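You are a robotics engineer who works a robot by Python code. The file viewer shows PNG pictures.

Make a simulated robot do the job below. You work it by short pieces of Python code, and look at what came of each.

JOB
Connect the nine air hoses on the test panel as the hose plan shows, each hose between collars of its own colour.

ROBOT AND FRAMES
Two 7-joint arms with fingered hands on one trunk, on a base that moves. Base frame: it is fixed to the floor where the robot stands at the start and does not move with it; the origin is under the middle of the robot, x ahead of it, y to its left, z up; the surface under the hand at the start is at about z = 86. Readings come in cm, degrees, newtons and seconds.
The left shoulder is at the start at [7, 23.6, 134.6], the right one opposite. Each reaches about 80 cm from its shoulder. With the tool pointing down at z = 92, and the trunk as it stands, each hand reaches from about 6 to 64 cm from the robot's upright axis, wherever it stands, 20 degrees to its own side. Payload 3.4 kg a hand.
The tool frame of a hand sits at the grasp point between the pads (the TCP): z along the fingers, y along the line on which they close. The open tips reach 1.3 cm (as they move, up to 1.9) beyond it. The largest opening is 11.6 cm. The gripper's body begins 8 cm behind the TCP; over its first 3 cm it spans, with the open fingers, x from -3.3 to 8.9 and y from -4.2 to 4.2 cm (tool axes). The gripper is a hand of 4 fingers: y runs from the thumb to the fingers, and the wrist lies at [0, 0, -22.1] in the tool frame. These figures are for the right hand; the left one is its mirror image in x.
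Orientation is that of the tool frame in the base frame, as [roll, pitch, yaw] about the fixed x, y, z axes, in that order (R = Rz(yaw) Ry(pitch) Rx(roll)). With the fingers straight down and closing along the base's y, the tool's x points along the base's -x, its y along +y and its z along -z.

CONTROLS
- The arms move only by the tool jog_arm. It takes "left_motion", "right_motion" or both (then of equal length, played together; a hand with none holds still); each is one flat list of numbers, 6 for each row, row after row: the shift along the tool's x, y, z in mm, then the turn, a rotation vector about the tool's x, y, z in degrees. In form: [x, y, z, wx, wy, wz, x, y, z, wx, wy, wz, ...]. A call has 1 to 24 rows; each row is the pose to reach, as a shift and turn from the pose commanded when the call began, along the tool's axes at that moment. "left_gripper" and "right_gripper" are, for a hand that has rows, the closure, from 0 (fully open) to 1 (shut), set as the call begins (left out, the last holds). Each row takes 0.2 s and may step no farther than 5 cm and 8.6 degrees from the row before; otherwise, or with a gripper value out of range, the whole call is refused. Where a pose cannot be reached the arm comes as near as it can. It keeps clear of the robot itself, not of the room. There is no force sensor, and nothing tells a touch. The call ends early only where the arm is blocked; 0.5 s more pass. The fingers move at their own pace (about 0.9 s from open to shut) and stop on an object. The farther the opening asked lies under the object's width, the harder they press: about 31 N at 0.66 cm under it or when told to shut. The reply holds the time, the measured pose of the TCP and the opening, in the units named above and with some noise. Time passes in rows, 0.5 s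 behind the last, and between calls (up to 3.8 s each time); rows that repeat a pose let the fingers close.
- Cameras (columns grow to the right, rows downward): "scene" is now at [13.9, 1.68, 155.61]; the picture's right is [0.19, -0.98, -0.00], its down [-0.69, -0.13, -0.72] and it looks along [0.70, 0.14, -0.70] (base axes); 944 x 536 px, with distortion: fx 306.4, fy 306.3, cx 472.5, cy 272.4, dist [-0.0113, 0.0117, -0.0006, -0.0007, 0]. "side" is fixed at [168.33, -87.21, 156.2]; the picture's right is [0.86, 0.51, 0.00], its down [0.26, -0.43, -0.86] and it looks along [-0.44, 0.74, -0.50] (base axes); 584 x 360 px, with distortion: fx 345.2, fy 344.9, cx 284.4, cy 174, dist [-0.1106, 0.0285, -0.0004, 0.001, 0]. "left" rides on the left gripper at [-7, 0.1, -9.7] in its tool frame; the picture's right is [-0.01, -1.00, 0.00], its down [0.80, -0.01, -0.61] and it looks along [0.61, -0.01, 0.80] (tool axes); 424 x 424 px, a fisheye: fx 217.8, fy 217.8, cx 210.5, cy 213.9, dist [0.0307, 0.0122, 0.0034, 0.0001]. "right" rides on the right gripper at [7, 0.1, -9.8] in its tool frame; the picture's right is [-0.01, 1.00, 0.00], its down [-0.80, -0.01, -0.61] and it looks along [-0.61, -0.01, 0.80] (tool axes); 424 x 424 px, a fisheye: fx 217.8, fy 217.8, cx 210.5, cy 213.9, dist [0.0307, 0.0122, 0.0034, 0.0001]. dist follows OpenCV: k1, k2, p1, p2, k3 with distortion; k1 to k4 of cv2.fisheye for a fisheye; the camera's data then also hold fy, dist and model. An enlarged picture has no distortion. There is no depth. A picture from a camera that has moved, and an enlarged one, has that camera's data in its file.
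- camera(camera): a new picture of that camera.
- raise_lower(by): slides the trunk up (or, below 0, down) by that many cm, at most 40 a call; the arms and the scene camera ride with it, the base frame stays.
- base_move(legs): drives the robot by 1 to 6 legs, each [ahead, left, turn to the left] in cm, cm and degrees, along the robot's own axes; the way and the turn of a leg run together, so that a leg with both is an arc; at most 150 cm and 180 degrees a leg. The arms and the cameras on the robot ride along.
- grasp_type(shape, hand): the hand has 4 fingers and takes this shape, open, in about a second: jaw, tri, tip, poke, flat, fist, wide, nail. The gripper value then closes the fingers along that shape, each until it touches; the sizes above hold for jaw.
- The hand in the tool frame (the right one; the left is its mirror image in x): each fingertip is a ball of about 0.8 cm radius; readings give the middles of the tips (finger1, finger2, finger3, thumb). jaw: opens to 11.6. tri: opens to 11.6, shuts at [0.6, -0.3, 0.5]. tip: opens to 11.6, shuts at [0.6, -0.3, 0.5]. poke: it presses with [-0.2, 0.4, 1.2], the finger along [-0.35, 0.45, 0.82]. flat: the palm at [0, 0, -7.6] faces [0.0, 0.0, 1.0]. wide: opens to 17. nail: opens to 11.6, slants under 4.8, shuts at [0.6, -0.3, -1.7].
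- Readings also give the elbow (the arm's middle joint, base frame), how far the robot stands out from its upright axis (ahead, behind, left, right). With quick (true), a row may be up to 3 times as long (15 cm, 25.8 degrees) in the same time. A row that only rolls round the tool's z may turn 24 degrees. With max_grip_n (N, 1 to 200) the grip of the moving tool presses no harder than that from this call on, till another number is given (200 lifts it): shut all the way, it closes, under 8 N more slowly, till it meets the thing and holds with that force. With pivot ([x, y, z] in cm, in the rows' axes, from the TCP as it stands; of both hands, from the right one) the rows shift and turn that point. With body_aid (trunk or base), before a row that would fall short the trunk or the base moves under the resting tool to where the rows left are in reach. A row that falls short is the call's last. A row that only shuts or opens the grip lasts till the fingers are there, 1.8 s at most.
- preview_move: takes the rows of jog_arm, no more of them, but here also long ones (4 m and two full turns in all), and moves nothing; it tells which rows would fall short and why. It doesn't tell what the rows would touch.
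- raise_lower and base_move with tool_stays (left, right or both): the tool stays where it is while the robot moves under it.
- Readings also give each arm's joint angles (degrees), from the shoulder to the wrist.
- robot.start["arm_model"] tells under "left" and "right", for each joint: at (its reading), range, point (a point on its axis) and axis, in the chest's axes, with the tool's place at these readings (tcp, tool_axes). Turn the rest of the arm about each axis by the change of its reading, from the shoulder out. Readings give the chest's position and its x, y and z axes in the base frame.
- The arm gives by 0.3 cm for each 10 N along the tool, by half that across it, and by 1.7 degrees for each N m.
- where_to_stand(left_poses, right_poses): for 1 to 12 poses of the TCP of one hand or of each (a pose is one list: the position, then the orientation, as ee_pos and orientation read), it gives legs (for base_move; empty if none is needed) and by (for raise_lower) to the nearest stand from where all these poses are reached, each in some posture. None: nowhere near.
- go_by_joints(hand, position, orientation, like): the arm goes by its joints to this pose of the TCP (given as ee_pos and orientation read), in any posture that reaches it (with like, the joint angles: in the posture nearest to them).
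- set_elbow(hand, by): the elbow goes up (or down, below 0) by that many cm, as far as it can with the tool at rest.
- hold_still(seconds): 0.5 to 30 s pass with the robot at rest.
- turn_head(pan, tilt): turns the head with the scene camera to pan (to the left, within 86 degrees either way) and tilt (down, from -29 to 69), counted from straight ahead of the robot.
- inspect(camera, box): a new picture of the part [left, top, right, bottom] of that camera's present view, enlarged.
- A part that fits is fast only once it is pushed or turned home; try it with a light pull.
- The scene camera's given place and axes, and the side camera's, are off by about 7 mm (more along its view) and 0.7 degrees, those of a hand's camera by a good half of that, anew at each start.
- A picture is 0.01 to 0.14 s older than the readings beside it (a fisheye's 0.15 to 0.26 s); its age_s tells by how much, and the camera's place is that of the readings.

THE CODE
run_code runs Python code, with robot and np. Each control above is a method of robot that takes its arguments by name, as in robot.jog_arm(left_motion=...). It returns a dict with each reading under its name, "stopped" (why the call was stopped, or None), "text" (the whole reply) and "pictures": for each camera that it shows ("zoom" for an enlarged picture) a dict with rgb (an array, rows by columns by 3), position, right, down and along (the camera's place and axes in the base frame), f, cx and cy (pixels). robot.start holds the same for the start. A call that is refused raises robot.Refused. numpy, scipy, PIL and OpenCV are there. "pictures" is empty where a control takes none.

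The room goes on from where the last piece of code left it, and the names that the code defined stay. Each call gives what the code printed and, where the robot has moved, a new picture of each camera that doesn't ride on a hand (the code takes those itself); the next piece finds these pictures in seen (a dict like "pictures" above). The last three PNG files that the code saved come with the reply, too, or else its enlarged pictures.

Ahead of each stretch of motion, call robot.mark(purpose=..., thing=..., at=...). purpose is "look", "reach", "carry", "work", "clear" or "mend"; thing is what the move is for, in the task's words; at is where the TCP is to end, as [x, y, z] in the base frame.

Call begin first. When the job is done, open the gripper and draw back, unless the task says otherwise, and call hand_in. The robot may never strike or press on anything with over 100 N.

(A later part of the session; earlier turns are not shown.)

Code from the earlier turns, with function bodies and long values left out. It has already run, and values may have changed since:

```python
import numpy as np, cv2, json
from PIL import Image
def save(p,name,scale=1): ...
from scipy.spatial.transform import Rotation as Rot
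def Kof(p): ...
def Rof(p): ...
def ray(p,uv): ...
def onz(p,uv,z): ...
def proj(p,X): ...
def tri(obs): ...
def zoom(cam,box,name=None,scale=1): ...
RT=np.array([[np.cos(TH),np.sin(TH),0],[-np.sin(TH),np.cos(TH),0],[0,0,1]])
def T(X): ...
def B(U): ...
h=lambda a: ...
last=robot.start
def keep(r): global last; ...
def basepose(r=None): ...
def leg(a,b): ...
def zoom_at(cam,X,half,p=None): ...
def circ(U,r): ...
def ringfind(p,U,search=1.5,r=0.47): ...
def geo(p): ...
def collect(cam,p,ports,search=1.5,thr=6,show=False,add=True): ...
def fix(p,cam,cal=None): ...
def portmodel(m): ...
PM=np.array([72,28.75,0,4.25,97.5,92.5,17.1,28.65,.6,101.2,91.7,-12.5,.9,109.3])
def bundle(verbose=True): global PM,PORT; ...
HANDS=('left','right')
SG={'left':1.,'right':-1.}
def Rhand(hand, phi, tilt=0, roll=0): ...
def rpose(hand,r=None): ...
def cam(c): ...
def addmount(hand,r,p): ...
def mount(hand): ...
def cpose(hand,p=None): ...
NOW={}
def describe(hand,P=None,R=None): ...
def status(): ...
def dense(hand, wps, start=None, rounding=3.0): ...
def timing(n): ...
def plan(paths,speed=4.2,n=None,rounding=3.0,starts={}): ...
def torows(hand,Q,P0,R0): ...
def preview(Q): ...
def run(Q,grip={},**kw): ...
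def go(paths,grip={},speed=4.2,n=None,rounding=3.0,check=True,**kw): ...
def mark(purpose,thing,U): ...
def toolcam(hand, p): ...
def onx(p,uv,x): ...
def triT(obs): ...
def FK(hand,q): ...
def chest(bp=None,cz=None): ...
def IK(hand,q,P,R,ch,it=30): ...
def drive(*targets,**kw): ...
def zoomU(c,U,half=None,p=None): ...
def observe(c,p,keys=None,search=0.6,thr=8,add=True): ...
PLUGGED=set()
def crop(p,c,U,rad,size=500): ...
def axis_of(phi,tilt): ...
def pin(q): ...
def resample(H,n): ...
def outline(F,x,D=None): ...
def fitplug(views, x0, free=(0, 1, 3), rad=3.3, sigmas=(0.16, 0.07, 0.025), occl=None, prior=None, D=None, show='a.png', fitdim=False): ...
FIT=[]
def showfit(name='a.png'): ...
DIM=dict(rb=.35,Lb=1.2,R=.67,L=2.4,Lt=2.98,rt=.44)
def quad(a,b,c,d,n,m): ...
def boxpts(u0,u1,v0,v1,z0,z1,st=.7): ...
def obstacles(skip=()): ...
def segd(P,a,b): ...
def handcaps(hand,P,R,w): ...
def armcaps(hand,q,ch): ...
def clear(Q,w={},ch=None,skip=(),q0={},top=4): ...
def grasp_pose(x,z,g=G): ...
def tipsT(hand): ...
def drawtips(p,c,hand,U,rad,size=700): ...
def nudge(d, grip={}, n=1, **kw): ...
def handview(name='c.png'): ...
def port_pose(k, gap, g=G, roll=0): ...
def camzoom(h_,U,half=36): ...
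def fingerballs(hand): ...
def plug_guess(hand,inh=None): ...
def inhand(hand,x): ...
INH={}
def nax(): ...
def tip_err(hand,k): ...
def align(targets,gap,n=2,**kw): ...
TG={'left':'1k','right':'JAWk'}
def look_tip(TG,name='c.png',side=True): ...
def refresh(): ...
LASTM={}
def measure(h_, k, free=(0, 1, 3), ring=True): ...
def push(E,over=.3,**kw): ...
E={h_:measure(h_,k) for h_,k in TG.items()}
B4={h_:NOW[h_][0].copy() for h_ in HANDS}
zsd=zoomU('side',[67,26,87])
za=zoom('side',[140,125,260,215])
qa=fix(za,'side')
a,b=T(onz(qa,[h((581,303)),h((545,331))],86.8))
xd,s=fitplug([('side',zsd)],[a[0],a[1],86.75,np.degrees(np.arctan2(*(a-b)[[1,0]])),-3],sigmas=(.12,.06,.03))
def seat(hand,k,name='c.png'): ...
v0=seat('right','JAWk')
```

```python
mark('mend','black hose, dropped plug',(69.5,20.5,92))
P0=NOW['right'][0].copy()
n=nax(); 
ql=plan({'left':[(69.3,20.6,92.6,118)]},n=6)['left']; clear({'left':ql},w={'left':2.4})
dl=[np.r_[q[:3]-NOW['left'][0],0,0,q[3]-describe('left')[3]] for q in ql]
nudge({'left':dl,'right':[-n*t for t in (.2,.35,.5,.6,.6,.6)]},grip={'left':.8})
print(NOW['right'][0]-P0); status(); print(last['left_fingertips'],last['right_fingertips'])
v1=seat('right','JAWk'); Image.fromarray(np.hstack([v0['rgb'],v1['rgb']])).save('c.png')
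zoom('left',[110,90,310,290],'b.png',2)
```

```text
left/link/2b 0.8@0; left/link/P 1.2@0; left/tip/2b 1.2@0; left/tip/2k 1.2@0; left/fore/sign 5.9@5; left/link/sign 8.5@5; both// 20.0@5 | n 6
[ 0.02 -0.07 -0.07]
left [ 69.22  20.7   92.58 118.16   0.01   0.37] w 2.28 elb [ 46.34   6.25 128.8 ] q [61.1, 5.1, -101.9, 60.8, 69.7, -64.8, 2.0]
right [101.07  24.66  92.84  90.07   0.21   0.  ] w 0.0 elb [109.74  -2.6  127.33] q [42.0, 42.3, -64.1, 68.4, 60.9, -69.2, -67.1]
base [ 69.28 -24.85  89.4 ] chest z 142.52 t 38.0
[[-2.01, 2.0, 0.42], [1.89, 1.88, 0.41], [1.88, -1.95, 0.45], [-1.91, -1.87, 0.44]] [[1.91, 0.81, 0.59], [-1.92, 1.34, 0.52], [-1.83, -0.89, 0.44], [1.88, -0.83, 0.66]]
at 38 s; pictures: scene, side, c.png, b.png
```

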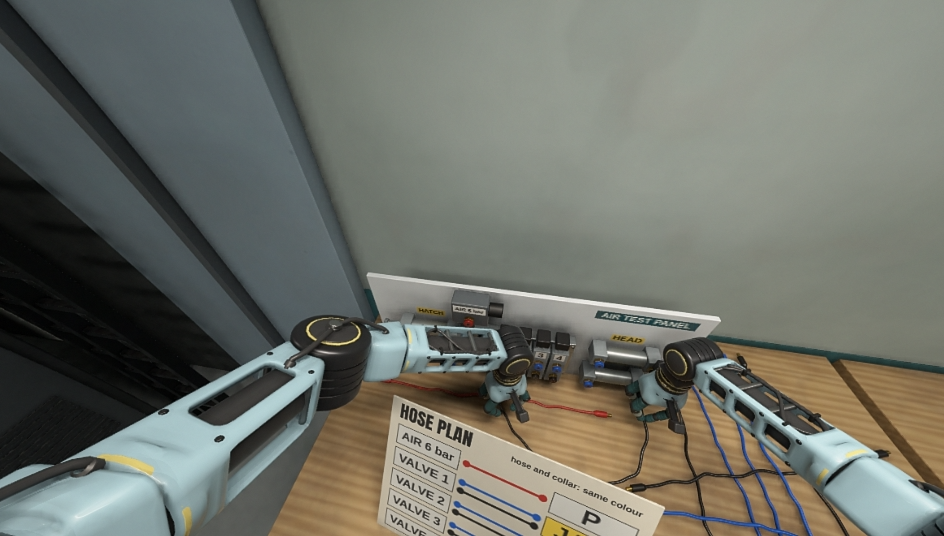

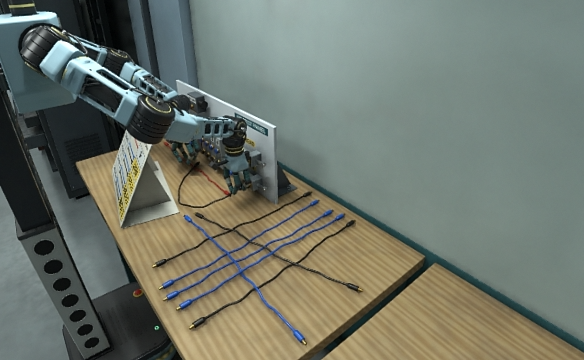

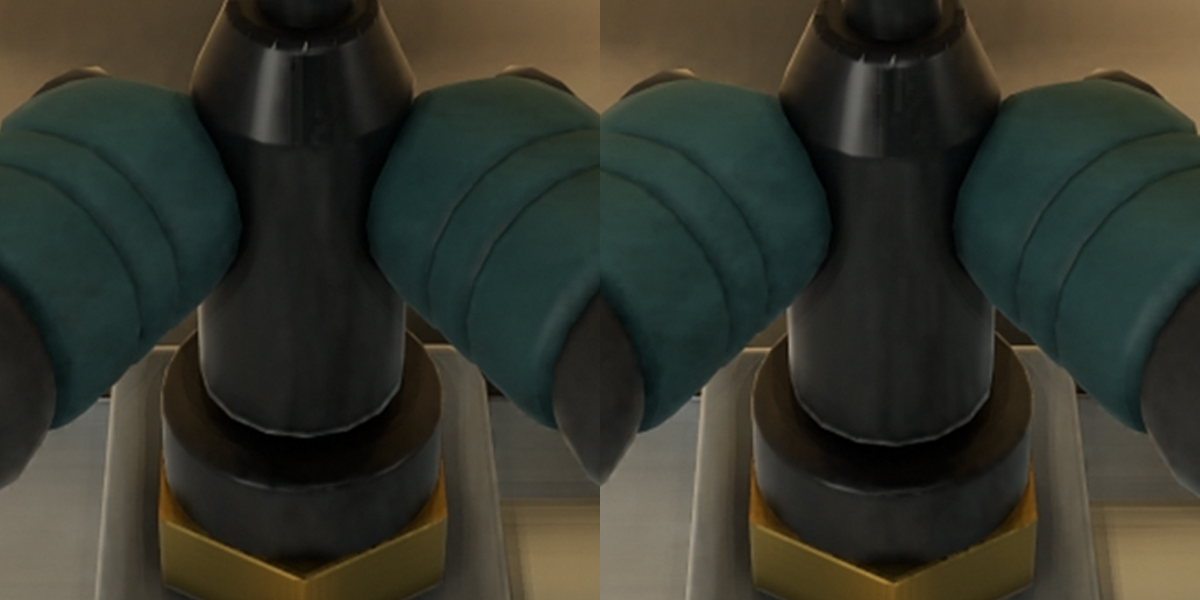

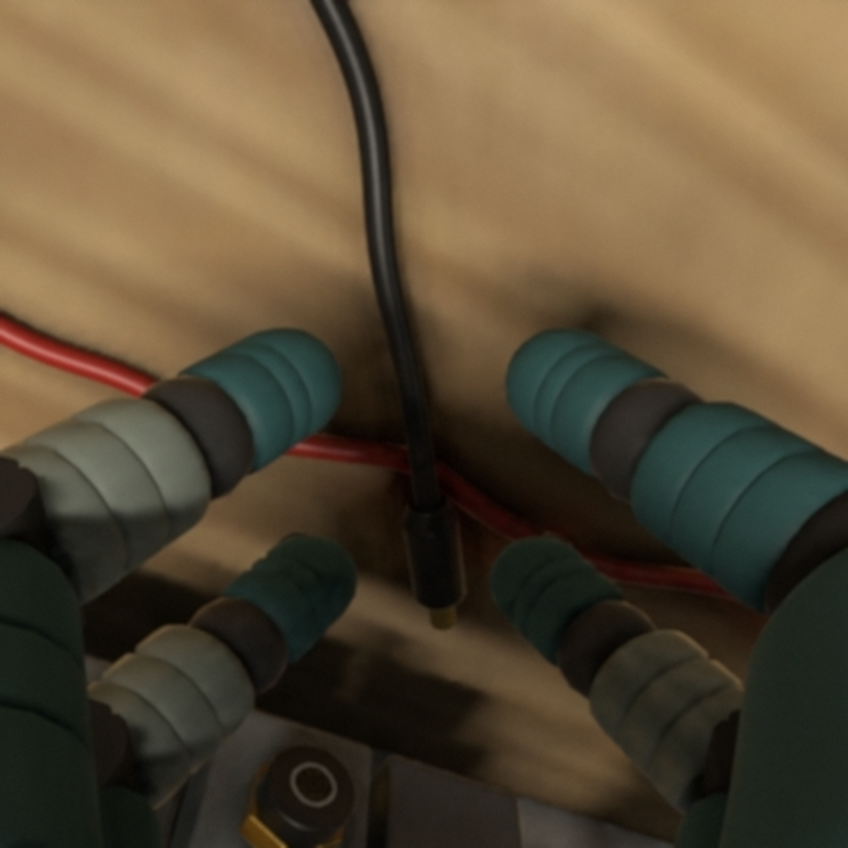

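```python
def give(hand,r=None):
    r=r or last; Rc=RT@np.array(r['chest axes']).T; p=Rc@FK(hand,r[hand+'_joint angles'])[0]+T(r['chest position']); return T(r[hand+'_ee_pos'])-p
print(give('left'),give('right'))
z=zoom('left',[110,90,310,290]); q=fix(z,'left')
print('black',T(onz(q,[h(p) for p in [(426,495),(422,460),(412,390),(392,310),(377,240),(373,150),(358,70),(330,5)]],86.65)))
print('red',T(onz(q,[h(p) for p in [(5,325),(140,385),(310,445),(400,457),(460,493),(520,535),(620,572),(700,583)]],86.35)))
xd,s=fitplug([('left',zoomU('left',xd[:3],40)),('side',zoomU('side',xd[:3]))],xd,free=(0,1,2,3,4),sigmas=(.12,.06,.03)); print(xd,s); showfit()
```

```text
[-0.06  0.18 -0.05] [-0.11  0.17 -0.15]
black [[67.48 24.12 86.65]
 [68.04 23.28 86.65]
 [69.1  21.77 86.65]
 [70.32 20.34 86.65]
 [71.22 19.22 86.65]
 [71.99 17.8  86.65]
 [72.78 16.78 86.65]
 [73.59 16.15 86.65]]
red [[77.4  24.62 86.35]
 [74.48 24.66 86.35]
 [70.5  24.32 86.35]
 [68.46 23.62 86.35]
 [66.66 23.85 86.35]
 [64.62 24.27 86.35]
 [61.54 24.07 86.35]
 [59.35 23.37 86.35]]
[ 65.7   26.61  86.77 124.13  -1.38] 0.4
at 38 s; pictures: a.png
```

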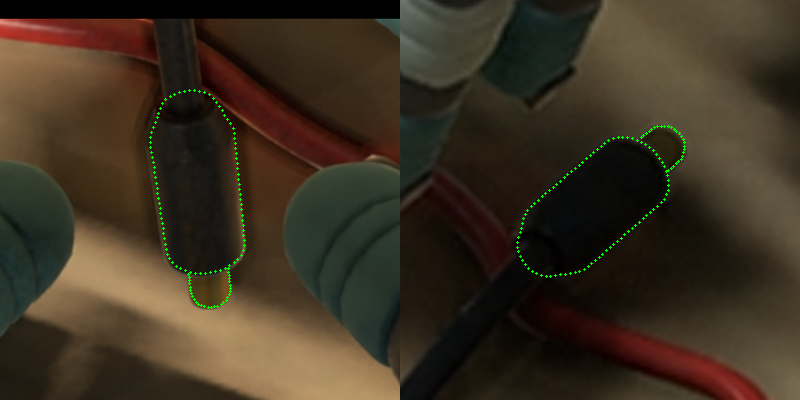

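```python
PLUGGED.add('JAWk')
LOG=[]
_keep=keep
def keep(r):
    LOG.append({k:v for k,v in r.items() if k not in('pictures','text')}); return _keep(r)
def rel(hand,Q):
    P,R=NOW[hand]; return [np.r_[q[:3]-P,np.degrees(Rot.from_matrix(Rhand(hand,*q[3:])@R.T).as_rotvec())] for q in Q]
ql=plan({'left':[(70.6,19.95,90,128),(70.6,19.95,87.2,128)]},n=9,rounding=1.5)['left']; clear({'left':ql})
dr=[[0,.2,0]]*4+[[0,0,.8],[0,-.3,2.2],[0,-1,4.2],[.5,-1.8,6],[1,-2.2,7]]
mark('mend','black hose, dropped plug',(70.6,19.95,87.2))
nudge({'left':rel('left',ql),'right':dr},grip={'right':.79}); status(); print(give('left'),give('right'),last['left_fingertips'])
zoom('left',[110,90,310,290],'b.png',2)
U=PORT['JAWk']-nax(); Image.fromarray(crop(zoomU('side',U),'side',U,4,600)['rgb']).save('c.png')
```

```text
left/link/2k 1.9@2; left/tip/2k 2.1@2; left/link/2b 2.1@0; left/fore/sign 2.1@8; left/link/sign 8.5@8; left/elbow/sign 8.6@8; both// 19.2@5 | n 9
left [ 70.69  20.    87.41 127.99  -0.13   0.26] w 2.38 elb [ 51.     3.55 125.87] q [53.4, -4.7, -100.8, 41.8, 68.5, -59.4, 4.3]
right [102.04  22.23 100.02  90.05   0.03  -0.01] w 2.5 elb [113.9   -4.9  130.75] q [43.9, 54.3, -63.1, 86.9, 65.1, -76.5, -61.3]
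base [ 69.27 -24.87  89.4 ] chest z 142.54 t 40.5
[0.1  0.29 0.02] [ 0.21  0.17 -0.12] [[-2.01, 2.0, 0.42], [1.89, 1.88, 0.41], [1.87, -2.02, 0.43], [-1.9, -1.98, 0.53]]
at 40 s; pictures: scene, side, b.png, c.png
```

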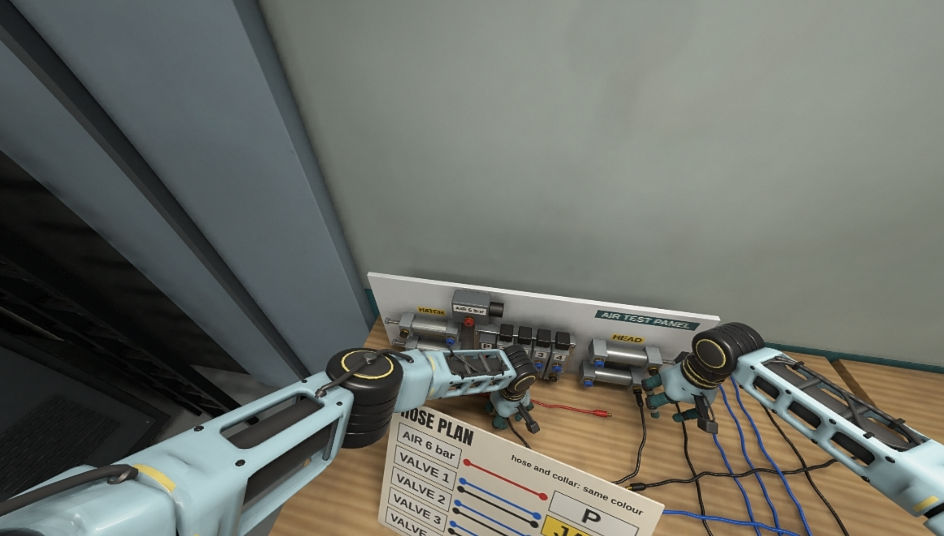

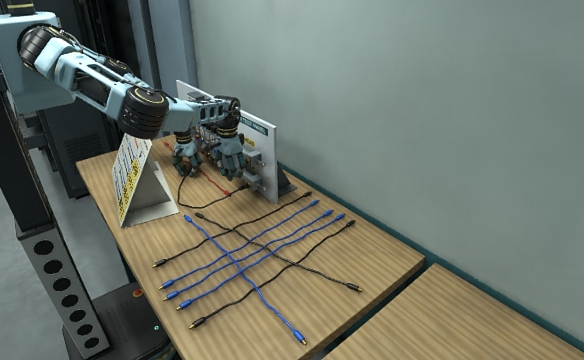

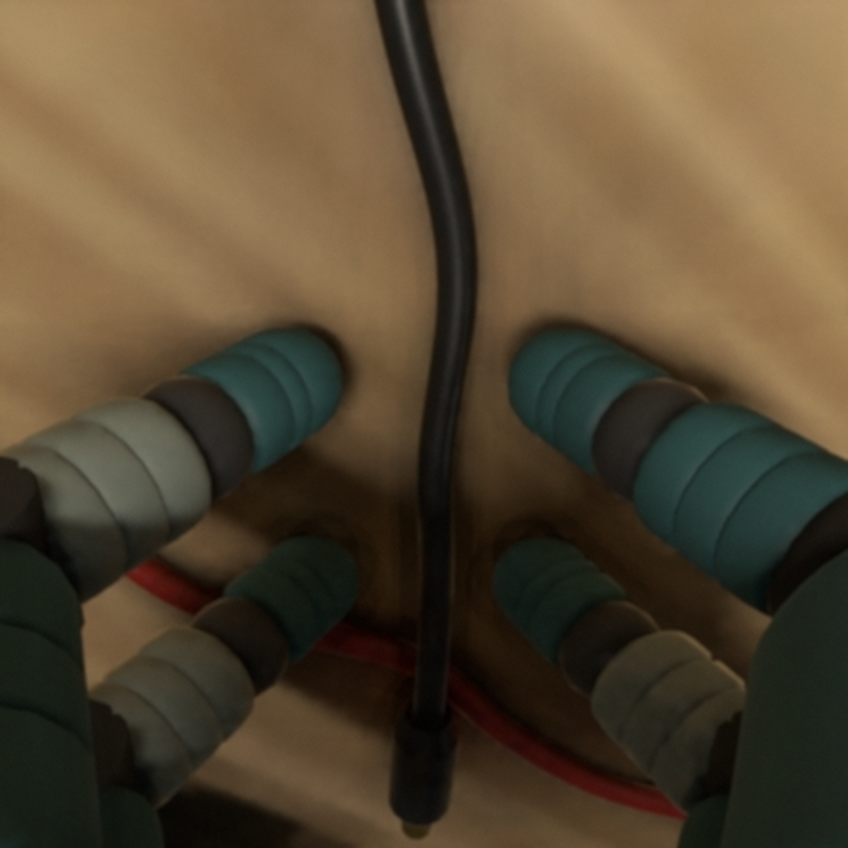

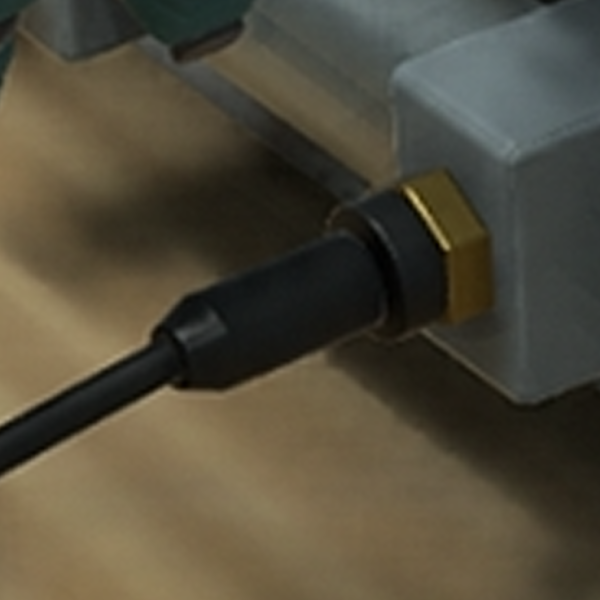

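```python
def seated(k,views=('side','scene')):
    P=PORT[k]; V=[(c,zoomU(c,P-nax()*1.5)) for c in views]
    x,s=fitplug(V,np.r_[P-.1*nax(),90+PM[2],0],free=(0,1,2,3,4),sigmas=(.06,.03,.02),D=dict(DIM,Lb=.17,rb=.2),prior=(np.r_[P,90+PM[2],0],np.array([.1,1,.1,10,10])))
    print(k,'shoulder-port',x[:3]-P,'yaw %.1f tilt %.1f'%(x[3]-90-PM[2],x[4]),s); return x
seated('JAWk'); showfit()
paths={'left':[(71.2,19.2,88.6,128),(72.8,16.3,88.8,118)]}
clear(plan(paths),w={'left':0.5}); clear(plan({'left':[(70.6,18.7,87.3,115)]}))
```

```text
JAWk shoulder-port [ 0.08 -0.1  -0.03] yaw 0.5 tilt -0.6 0.35
left/fore/sign 1.8@1; left/link/3k 4.9@0; left/link/2k 4.9@0; left/tip/3k 5.2@0; left/wrist/sign 5.5@1; left/cam/sign 7.8@1; both// 19.2@1 | n 2
left/fore/sign 1.7@1; left/link/2k 3.4@0; left/tip/2k 3.9@0; left/link/3k 3.9@0; left/link/sign 7.4@1; left/tip/sign 7.6@1; both// 21.0@0 | n 2
at 40 s; pictures: a.png
```

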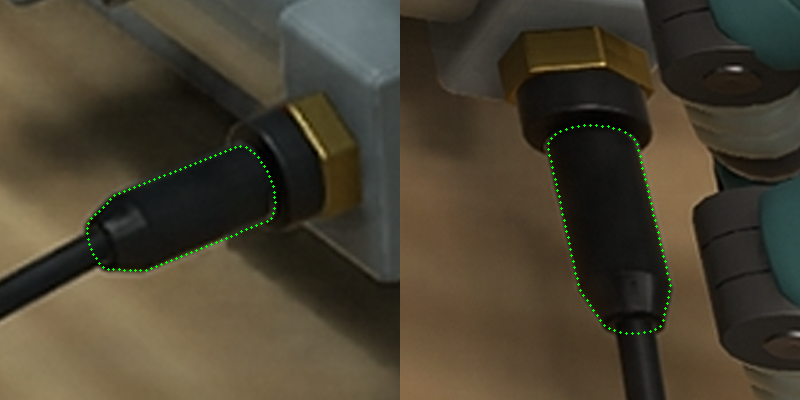

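```python
mark('mend','black hose, dropped plug',(72.8,16.3,88.4))
nudge({'left':[0,0,-.05]},grip={'left':1},max_grip_n=10); print(last['left_fingertips'])
go({'left':[(71.0,19.5,88.2,128),(72.6,16.0,88.0,118)]},n=7,rounding=1); status(); print(last['left_fingertips'])
zoom('left',[110,90,310,290],'b.png',2)
zoom('side',[150,140,240,200],'c.png',1.5)
```

```text
[[-1.86, 1.22, 0.31], [1.9, 1.18, 0.44], [1.9, -1.38, 0.45], [-1.9, -1.19, 0.48]]
{"left joints allow a turn about the tool's z of": [180.0, -180.0]}
left [ 72.81  16.06  87.88 118.23   0.21  -0.33] w 0.0 elb [ 49.44   3.82 125.95] q [54.7, -1.7, -105.5, 55.6, 65.0, -60.0, 7.7]
right [102.06  22.31 100.02  90.09   0.04  -0.02] w 2.5 elb [113.96  -4.98 130.74] q [44.0, 54.5, -63.1, 87.0, 65.1, -76.6, -61.3]
base [ 69.27 -24.87  89.4 ] chest z 142.47 t 43.3
[[-1.87, 0.83, 0.6], [1.93, 0.9, 0.58], [1.86, -0.95, 0.54], [-1.94, -0.57, 0.66]]
at 43 s; pictures: scene, side, b.png, c.png
```

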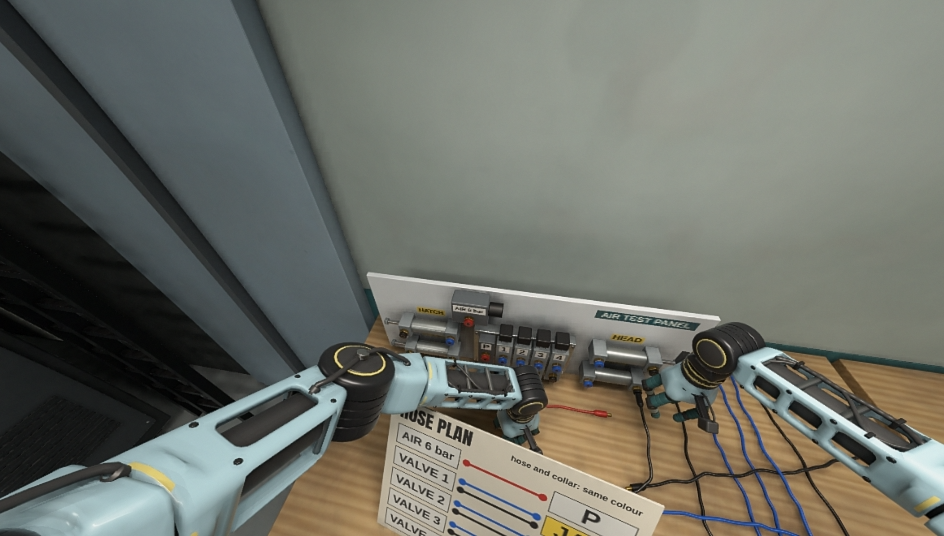

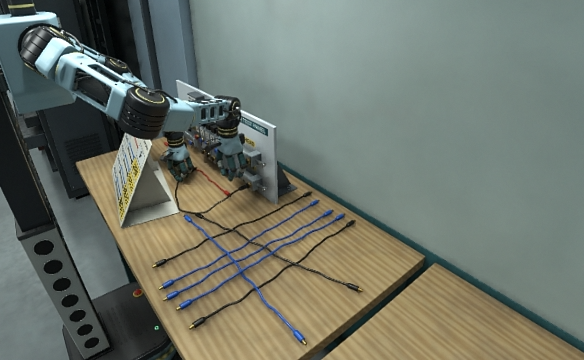

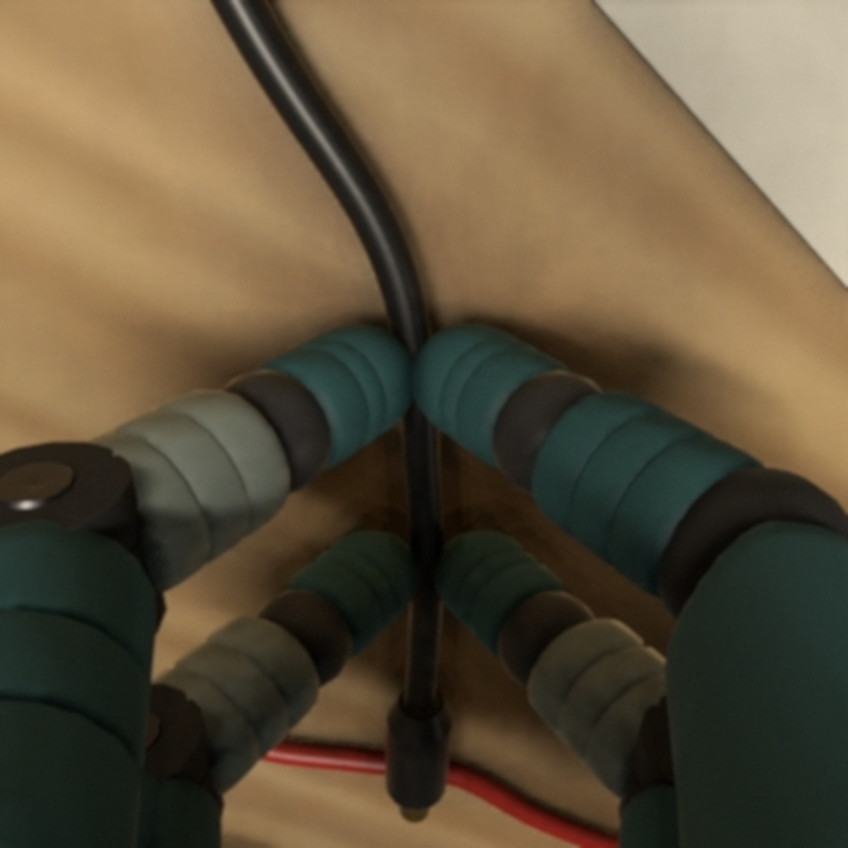

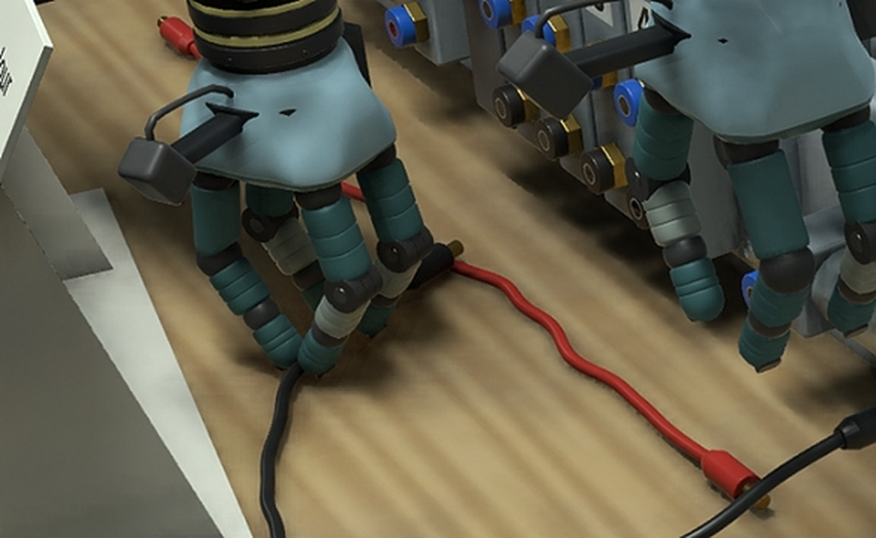

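```python
refresh()
x0=np.r_[NOW['left'][0]+7.4*axis_of(118,0)+[0,0,-.6],118,0]
xd,s=fitplug([('left',zoomU('left',x0[:3],40)),('side',zoomU('side',x0[:3]))],x0,free=(0,1,2,3,4),sigmas=(.2,.12,.06,.03),occl=fingerballs('left')); print(xd,s,inhand('left',xd)); showfit()
z=zoom('left',[110,90,310,290]); q=fix(z,'left')
print('red',T(onz(q,[h(p) for p in [(275,751),(380,764),(460,778),(540,815),(600,840)]],86.35)))
```

```text
[ 69.27  23.36  86.94 115.34  -6.38] 0.28 (array([8.1 , 0.33, 0.98]), array([0.99, 0.05, 0.12]))
red [[72.18 24.76 86.35]
 [69.82 24.05 86.35]
 [67.89 23.62 86.35]
 [65.34 24.01 86.35]
 [63.32 24.23 86.35]]
at 43 s; pictures: a.png
```

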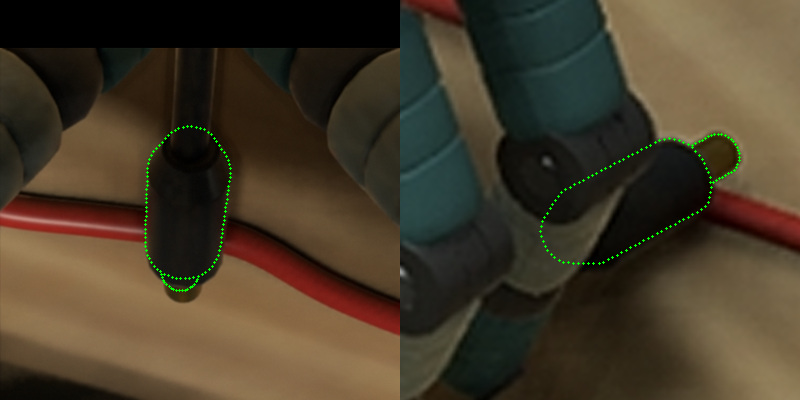

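```python
paths={'left':[(73.6,14.9,87.6,118)]}
clear(plan(paths),w={'left':0.5})
go(paths,n=3)
nudge({'left':[0,0,0]},grip={'left':.78}); status()
```

```text
left/fore/sign 0.5@0; left/wrist/sign 4.6@0; left/cam/sign 6.2@0; left/flange/sign 7.4@0; left/elbow/sign 8.4@0; left/link/sign 9.2@0; both// 18.9@0 | n 1
{"left joints allow a turn about the tool's z of": [180.0, -180.0]}
left [ 73.57  14.86  87.52 117.76  -0.42   0.03] w 2.59 elb [ 49.7    3.65 126.02] q [53.7, -2.7, -105.7, 55.4, 64.6, -60.2, 8.2]
right [102.04  22.3  100.01  90.09   0.03  -0.02] w 2.5 elb [113.96  -4.98 130.74] q [43.9, 54.4, -63.1, 87.0, 65.1, -76.6, -61.3]
base [ 69.27 -24.87  89.4 ] chest z 142.47 t 45.5
at 46 s; pictures: scene, side
```

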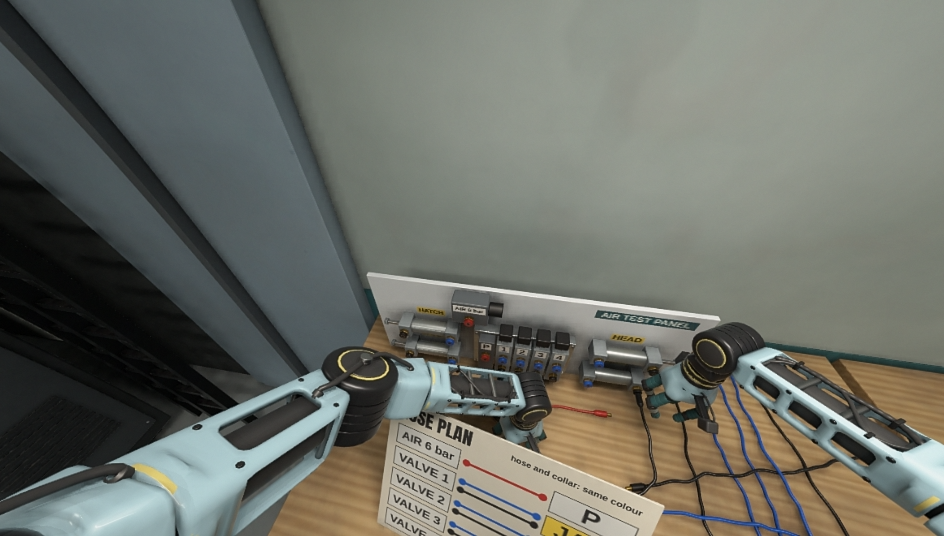

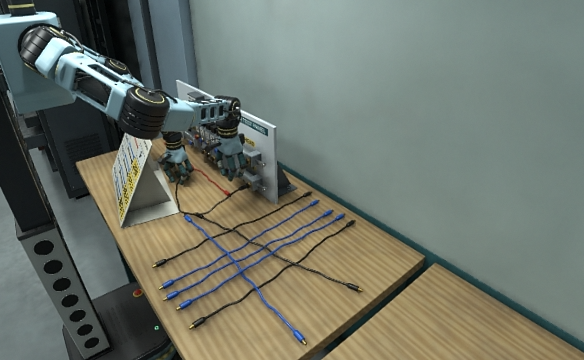

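```python
refresh()
x0=np.r_[NOW['left'][0][:2]+8*axis_of(116,0)[:2],86.68,116,0]
xd,s=fitplug([('left',zoomU('left',x0[:3],40))],x0,sigmas=(.25,.12,.06,.03),occl=fingerballs('left')); print(xd,s)
xd2,s=fitplug([('left',zoomU('left',x0[:3],40)),('side',zoomU('side',x0[:3]))],xd,free=(0,1,2,3),sigmas=(.06,.03),occl=fingerballs('left')); print(xd2,s); showfit()
zoom('left',[110,90,310,290],'b.png',2)
```

```text
[ 68.48  23.34  86.68 201.26   0.  ] 0.32
[ 68.1   24.41  85.85 202.65   0.  ] 0.26
at 46 s; pictures: a.png, b.png
```

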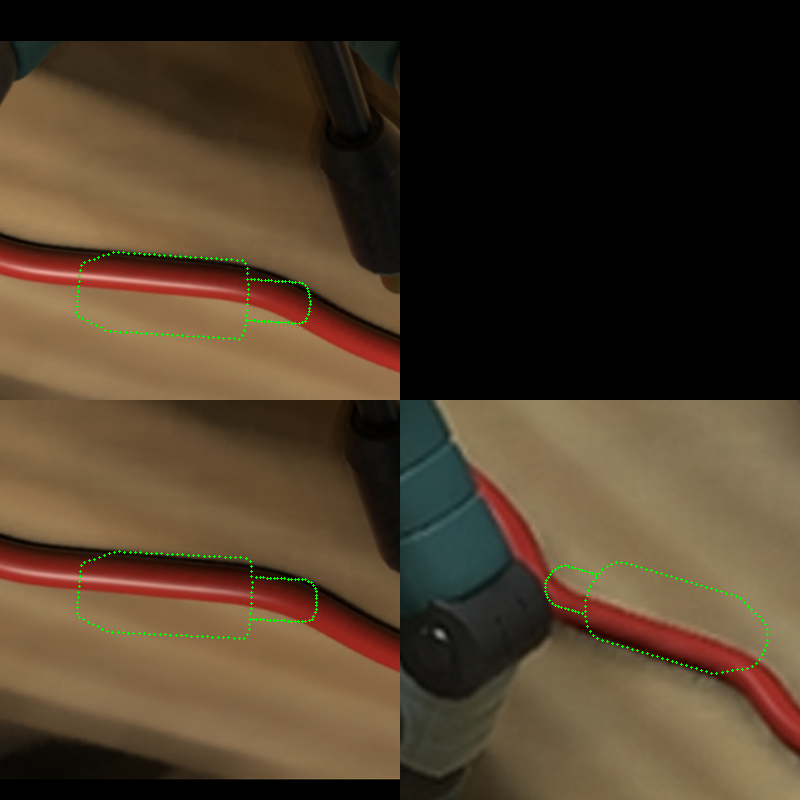

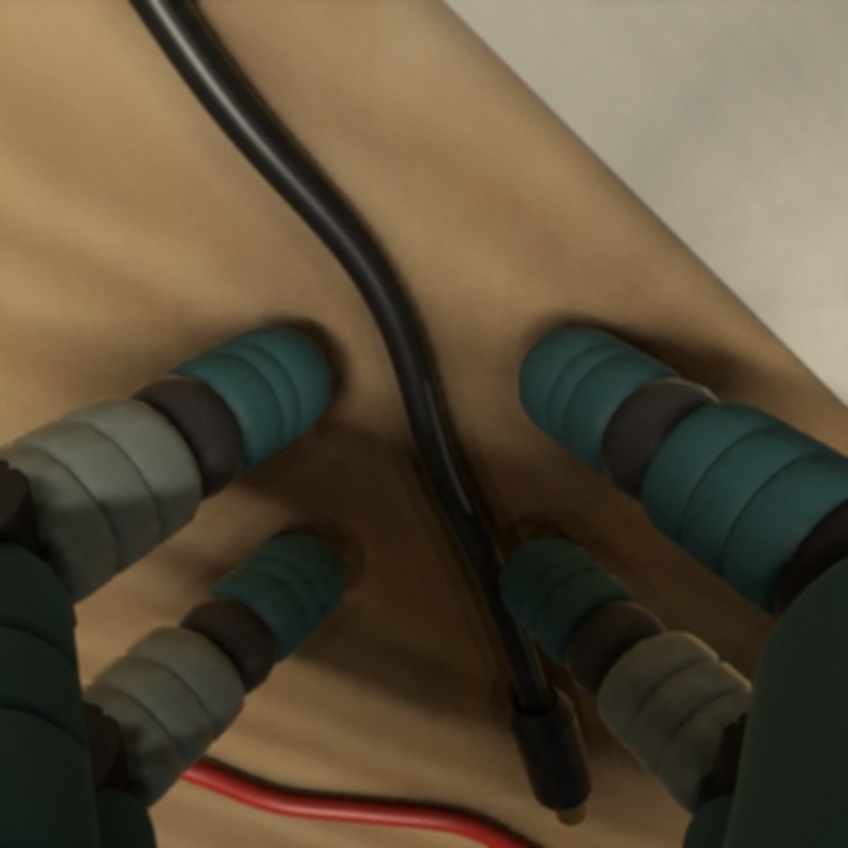

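```python
z=zoom('left',[110,90,310,290]); q=fix(z,'left')
pts=T(onz(q,[h(p) for p in [(562,780),(535,700),(500,600),(465,525),(430,430),(395,310)]],86.65)); print(pts)
a,b=pts[:2]; x0=np.r_[a[:2],86.68,np.degrees(np.arctan2(*(a-b)[[1,0]])),0]
xd,s=fitplug([('left',zoomU('left',x0[:3],40))],x0,sigmas=(.1,.06,.03),occl=fingerballs('left')); print(xd,s); showfit()
gp=grasp_pose(xd,87.4,1.6); print(gp); clear(plan({'left':[gp]}))
```

```text
[[67.2  20.49 86.65]
 [69.2  18.52 86.65]
 [71.24 16.52 86.65]
 [72.64 15.35 86.65]
 [74.03 14.02 86.65]
 [75.36 12.57 86.65]]
[ 67.12  20.63  86.68 134.88   0.  ] 0.43
[ 69.59  18.15  87.4  134.88]
left/fore/sign 0.7@0; left/link/2k 3.8@3; left/tip/2k 4.0@3; left/link/1k 4.5@3; left/wrist/sign 5.1@0; left/link/sign 6.3@3; both// 19.4@0 | n 4
at 46 s; pictures: a.png
```

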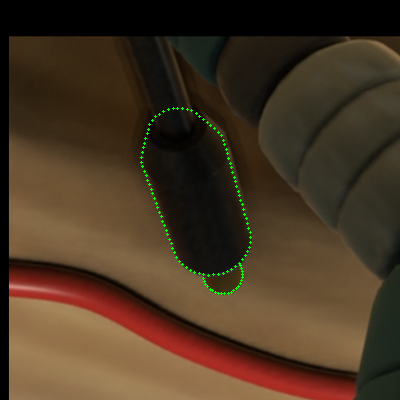

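```python
rt=axis_of(135-90,0)
gp=grasp_pose(xd,87.45,1.8); gp[:3]+=.3*rt
mark('mend','black hose, dropped plug',gp)
go({'left':[(72.2,15.9,87.8,126),np.r_[gp[:2],87.75,gp[3]],gp]},n=6,rounding=.8); status()
# size of the small box on the hand's front, from an earlier side picture
```

```text
{"left joints allow a turn about the tool's z of": [190.0, -160.0]}
left [ 69.98  18.17  87.48 134.57   0.06   0.11] w 2.56 elb [ 48.14   3.91 125.91] q [53.7, 1.2, -101.8, 53.3, 64.8, -60.3, 17.9]
right [102.05  22.3  100.02  90.09   0.03  -0.02] w 2.5 elb [113.96  -4.98 130.74] q [43.9, 54.5, -63.1, 87.0, 65.1, -76.6, -61.3]
base [ 69.27 -24.87  89.4 ] chest z 142.47 t 47.3
at 47 s; pictures: scene, side
```

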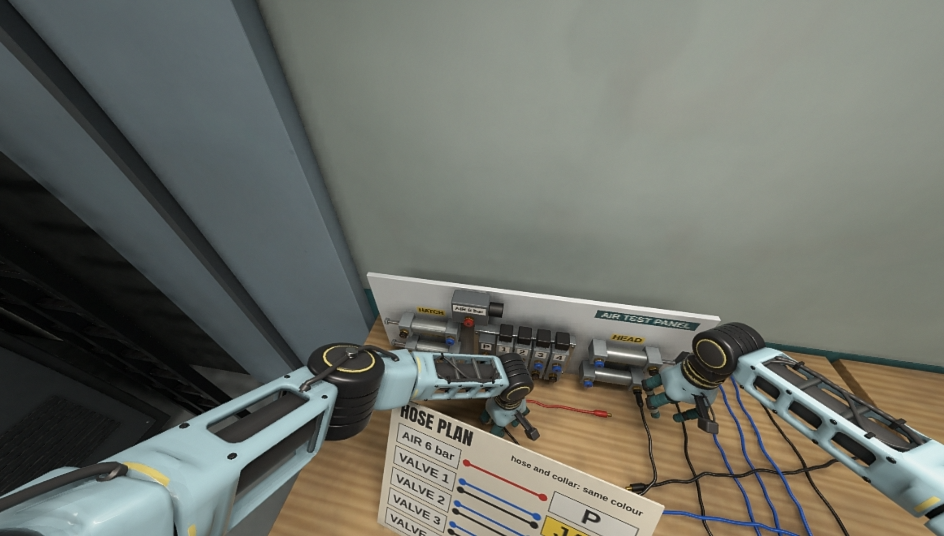

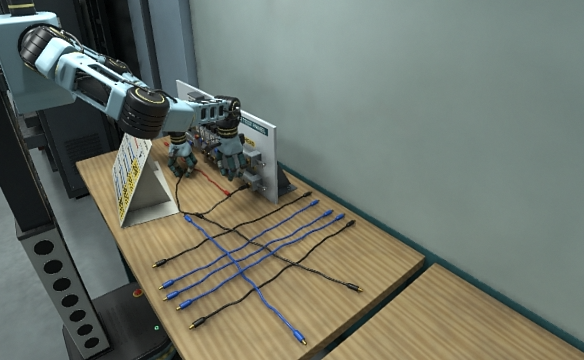

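```python
refresh()
xd,s=fitplug([('left',zoomU('left',xd[:3]-axis_of(xd[3],0),44))],xd,sigmas=(.2,.1,.06,.03),occl=fingerballs('left')); print(xd,s,inhand('left',xd)); showfit()
zoom('left',[110,90,310,290],'b.png',2)
U=NOW['right'][0]+[0,0,9]; vs=crop(zoomU('side',U,40),'side',U,12,900); 
P,R=NOW['right']; F=pin(fix(vs,'side')); im=vs['rgb']
for x in (-3.3,-4.3,-5.3):
    for zt in (-8,-10,-12,-14): cv2.circle(im,tuple(int(t) for t in F((P+R@np.array([x,-.8,zt]))[None])[0]),2,(255,0,0),-1)
Image.fromarray(im).save('c.png')
```

```text
[ 67.16  20.58  86.68 138.22   0.  ] 0.36 (array([ 3.69, -0.31,  0.81]), array([ 1.  , -0.06,  0.  ]))
at 47 s; pictures: a.png, b.png, c.png
```

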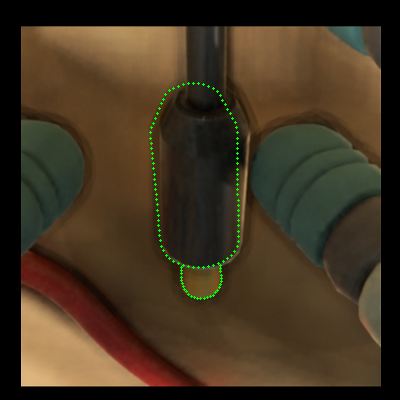

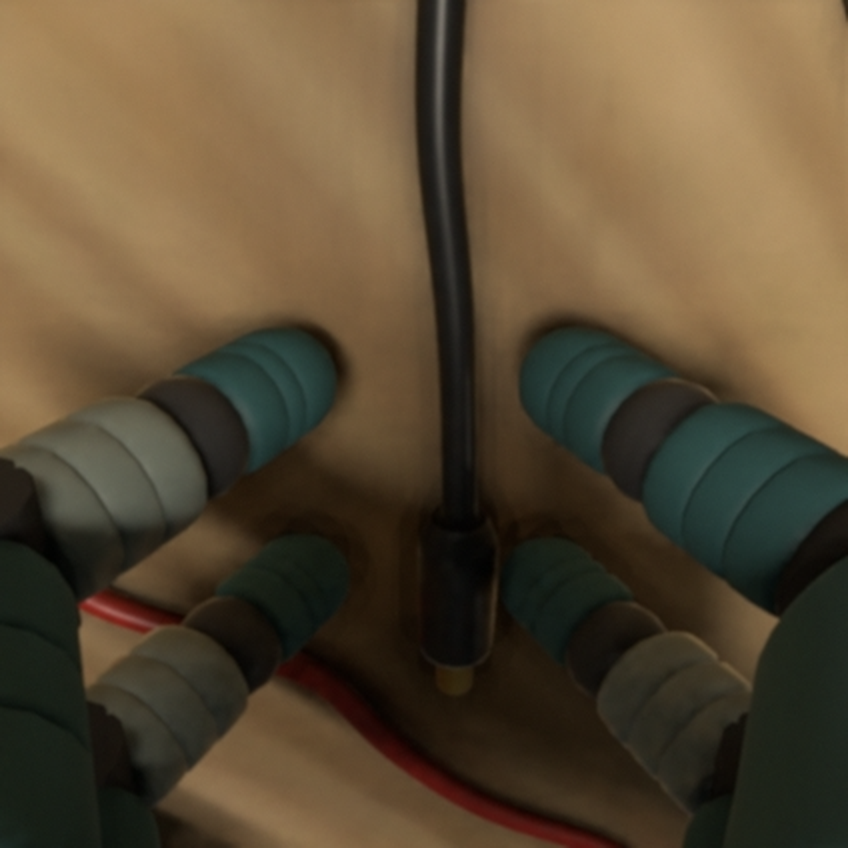

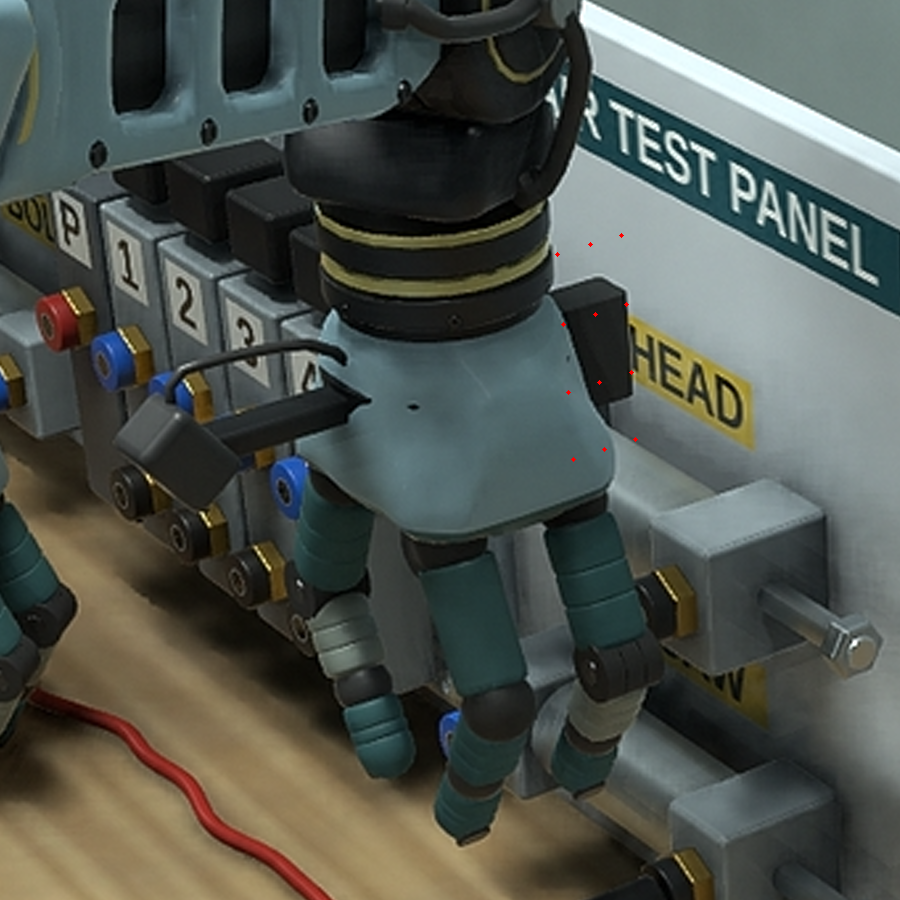

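```python
lf=axis_of(135+90,0)
nudge({'left':[.3*lf+[0,0,-.1],.4*lf+[0,0,-.35]]+[.4*lf+[0,0,-.4]]*3},grip={'left':.94},max_grip_n=15); status(); print(last['left_fingertips'])
```

```text
left [ 69.66  18.1   87.27 134.57   0.27  -0.1 ] w 1.0 elb [ 47.97   4.04 125.88] q [53.5, 1.7, -102.0, 53.8, 64.2, -59.9, 18.3]
right [102.03  22.27 100.03  90.09   0.05  -0.02] w 2.5 elb [113.96  -4.98 130.74] q [44.0, 54.4, -63.1, 87.0, 65.1, -76.6, -61.3]
base [ 69.28 -24.86  89.4 ] chest z 142.44 t 48.7
[[-1.93, 0.81, 0.32], [1.81, 1.2, 0.41], [2.02, -1.23, 0.39], [-1.89, -0.83, 0.32]]
at 49 s; pictures: scene, side
```

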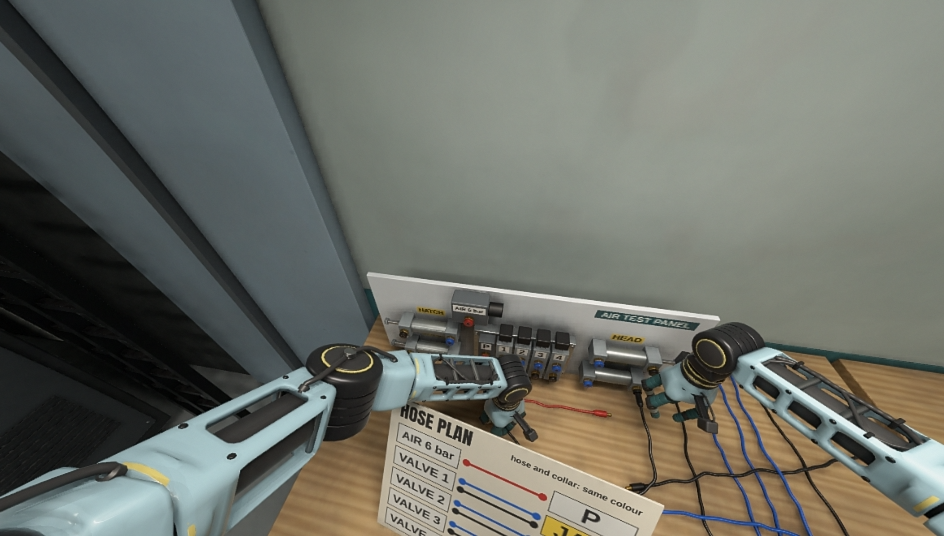

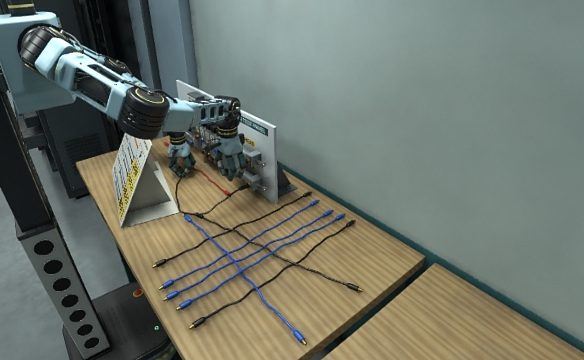

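```python
refresh(); print(describe('left',*NOW['leftc']))
Z=handview()
```

```text
[ 69.69  18.17  87.22 134.55   0.34  -0.1 ]
at 49 s; pictures: c.png
```

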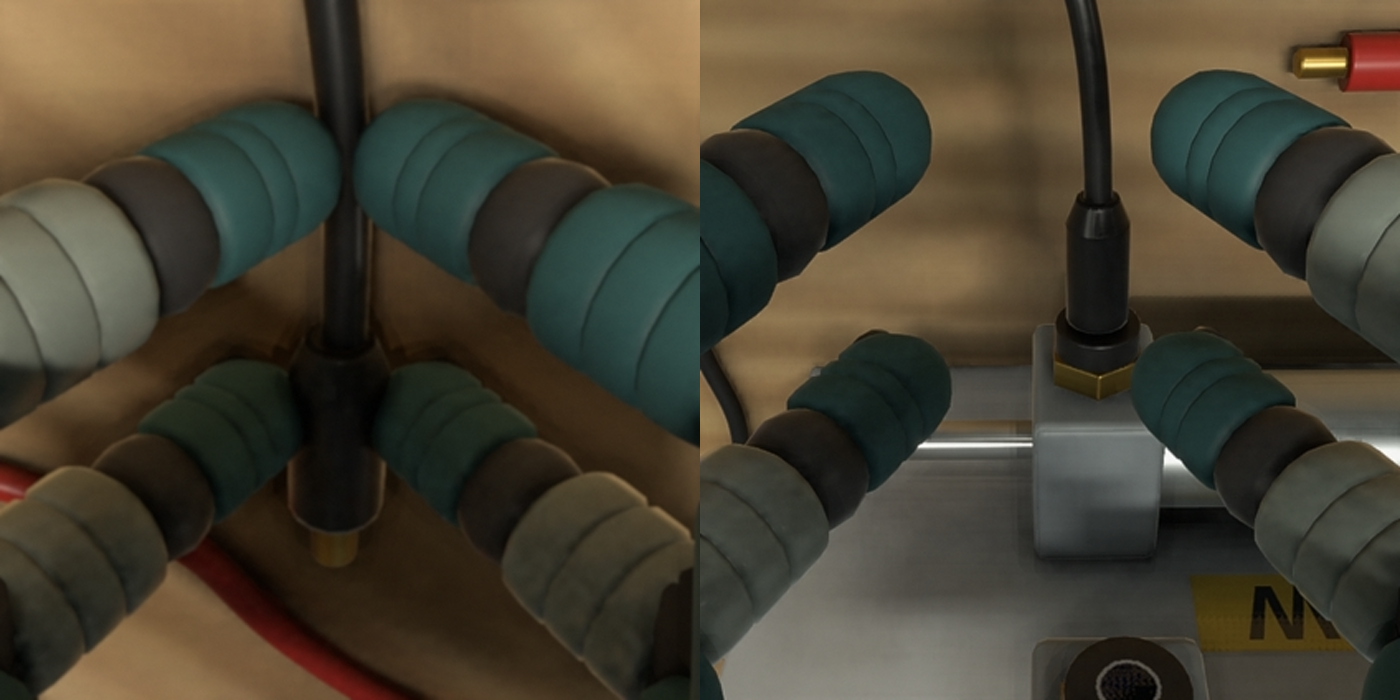

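```python
INH['left']=(np.array([3.65,.1,.6]),np.array([1.,0,0]))
def pose_for(hand,k,gap,roll=0,dz=0):
    # hand pose that puts the held plug's tip 'gap' before port k, along its axis (yaw taken out)
    s,a=INH[hand]; yaw=np.degrees(np.arctan2(a[1]*SG[hand],a[0]*SG[hand]))
    R=Rhand(hand,90+PM[2],0,roll)@Rot.from_euler('z',-yaw,degrees=True).as_matrix()
    P=PORT[k]-gap*nax()+[0,0,dz]-R@(s+1.2*a); return describe(hand,P,R)
pl=pose_for('left','1k',1.0); print(pl)
paths={'left':[(69.6,18.3,91.5,130),np.r_[pl[:3]-1.5*nax(),97],pl]}
clear(plan(paths),w={'left':1})
mark('carry','black hose to valve 1',pl)
go(paths,speed=3.5); status(); print(last['left_fingertips'])
e=measure('left','1k'); showfit(); look_tip({'left':'1k'})
```

```text
[68.11 21.82 93.39 90.2   0.    0.  ]
left/fore/sign 2.3@0; left/link/2b 2.9@7; left/link/P 2.9@7; left/tip/1k 3.1@7; left/wrist/sign 6.7@0; left/link/sign 7.2@0; both// 21.0@0 | n 8
{"left joints allow a turn about the tool's z of": [140.0, -220.0]}
left [67.99 21.76 93.2  90.64  0.19 -0.11] w 0.78 elb [ 45.25   6.65 129.38] q [62.7, 7.2, -102.5, 61.9, 71.4, -64.1, -26.9]
right [102.03  22.3  100.02  90.09   0.03  -0.02] w 2.5 elb [113.66  -4.76 130.72] q [43.9, 54.4, -63.1, 87.0, 65.1, -76.5, -61.3]
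base [ 69.27 -24.87  89.4 ] chest z 142.48 t 51.3
[[-1.93, 0.81, 0.32], [1.87, 1.18, 0.58], [1.94, -1.27, 0.48], [-1.91, -0.93, 0.41]]
left 1k err [-0.21 -1.29 -0.22] yaw 0.2 tilt 0.2 fit 0.31 ring (array([0.12, 0.03, 0.04]), 30) inhand [3.44 0.15 0.6 ]
at 51 s; pictures: scene, side, a.png, c.png
```

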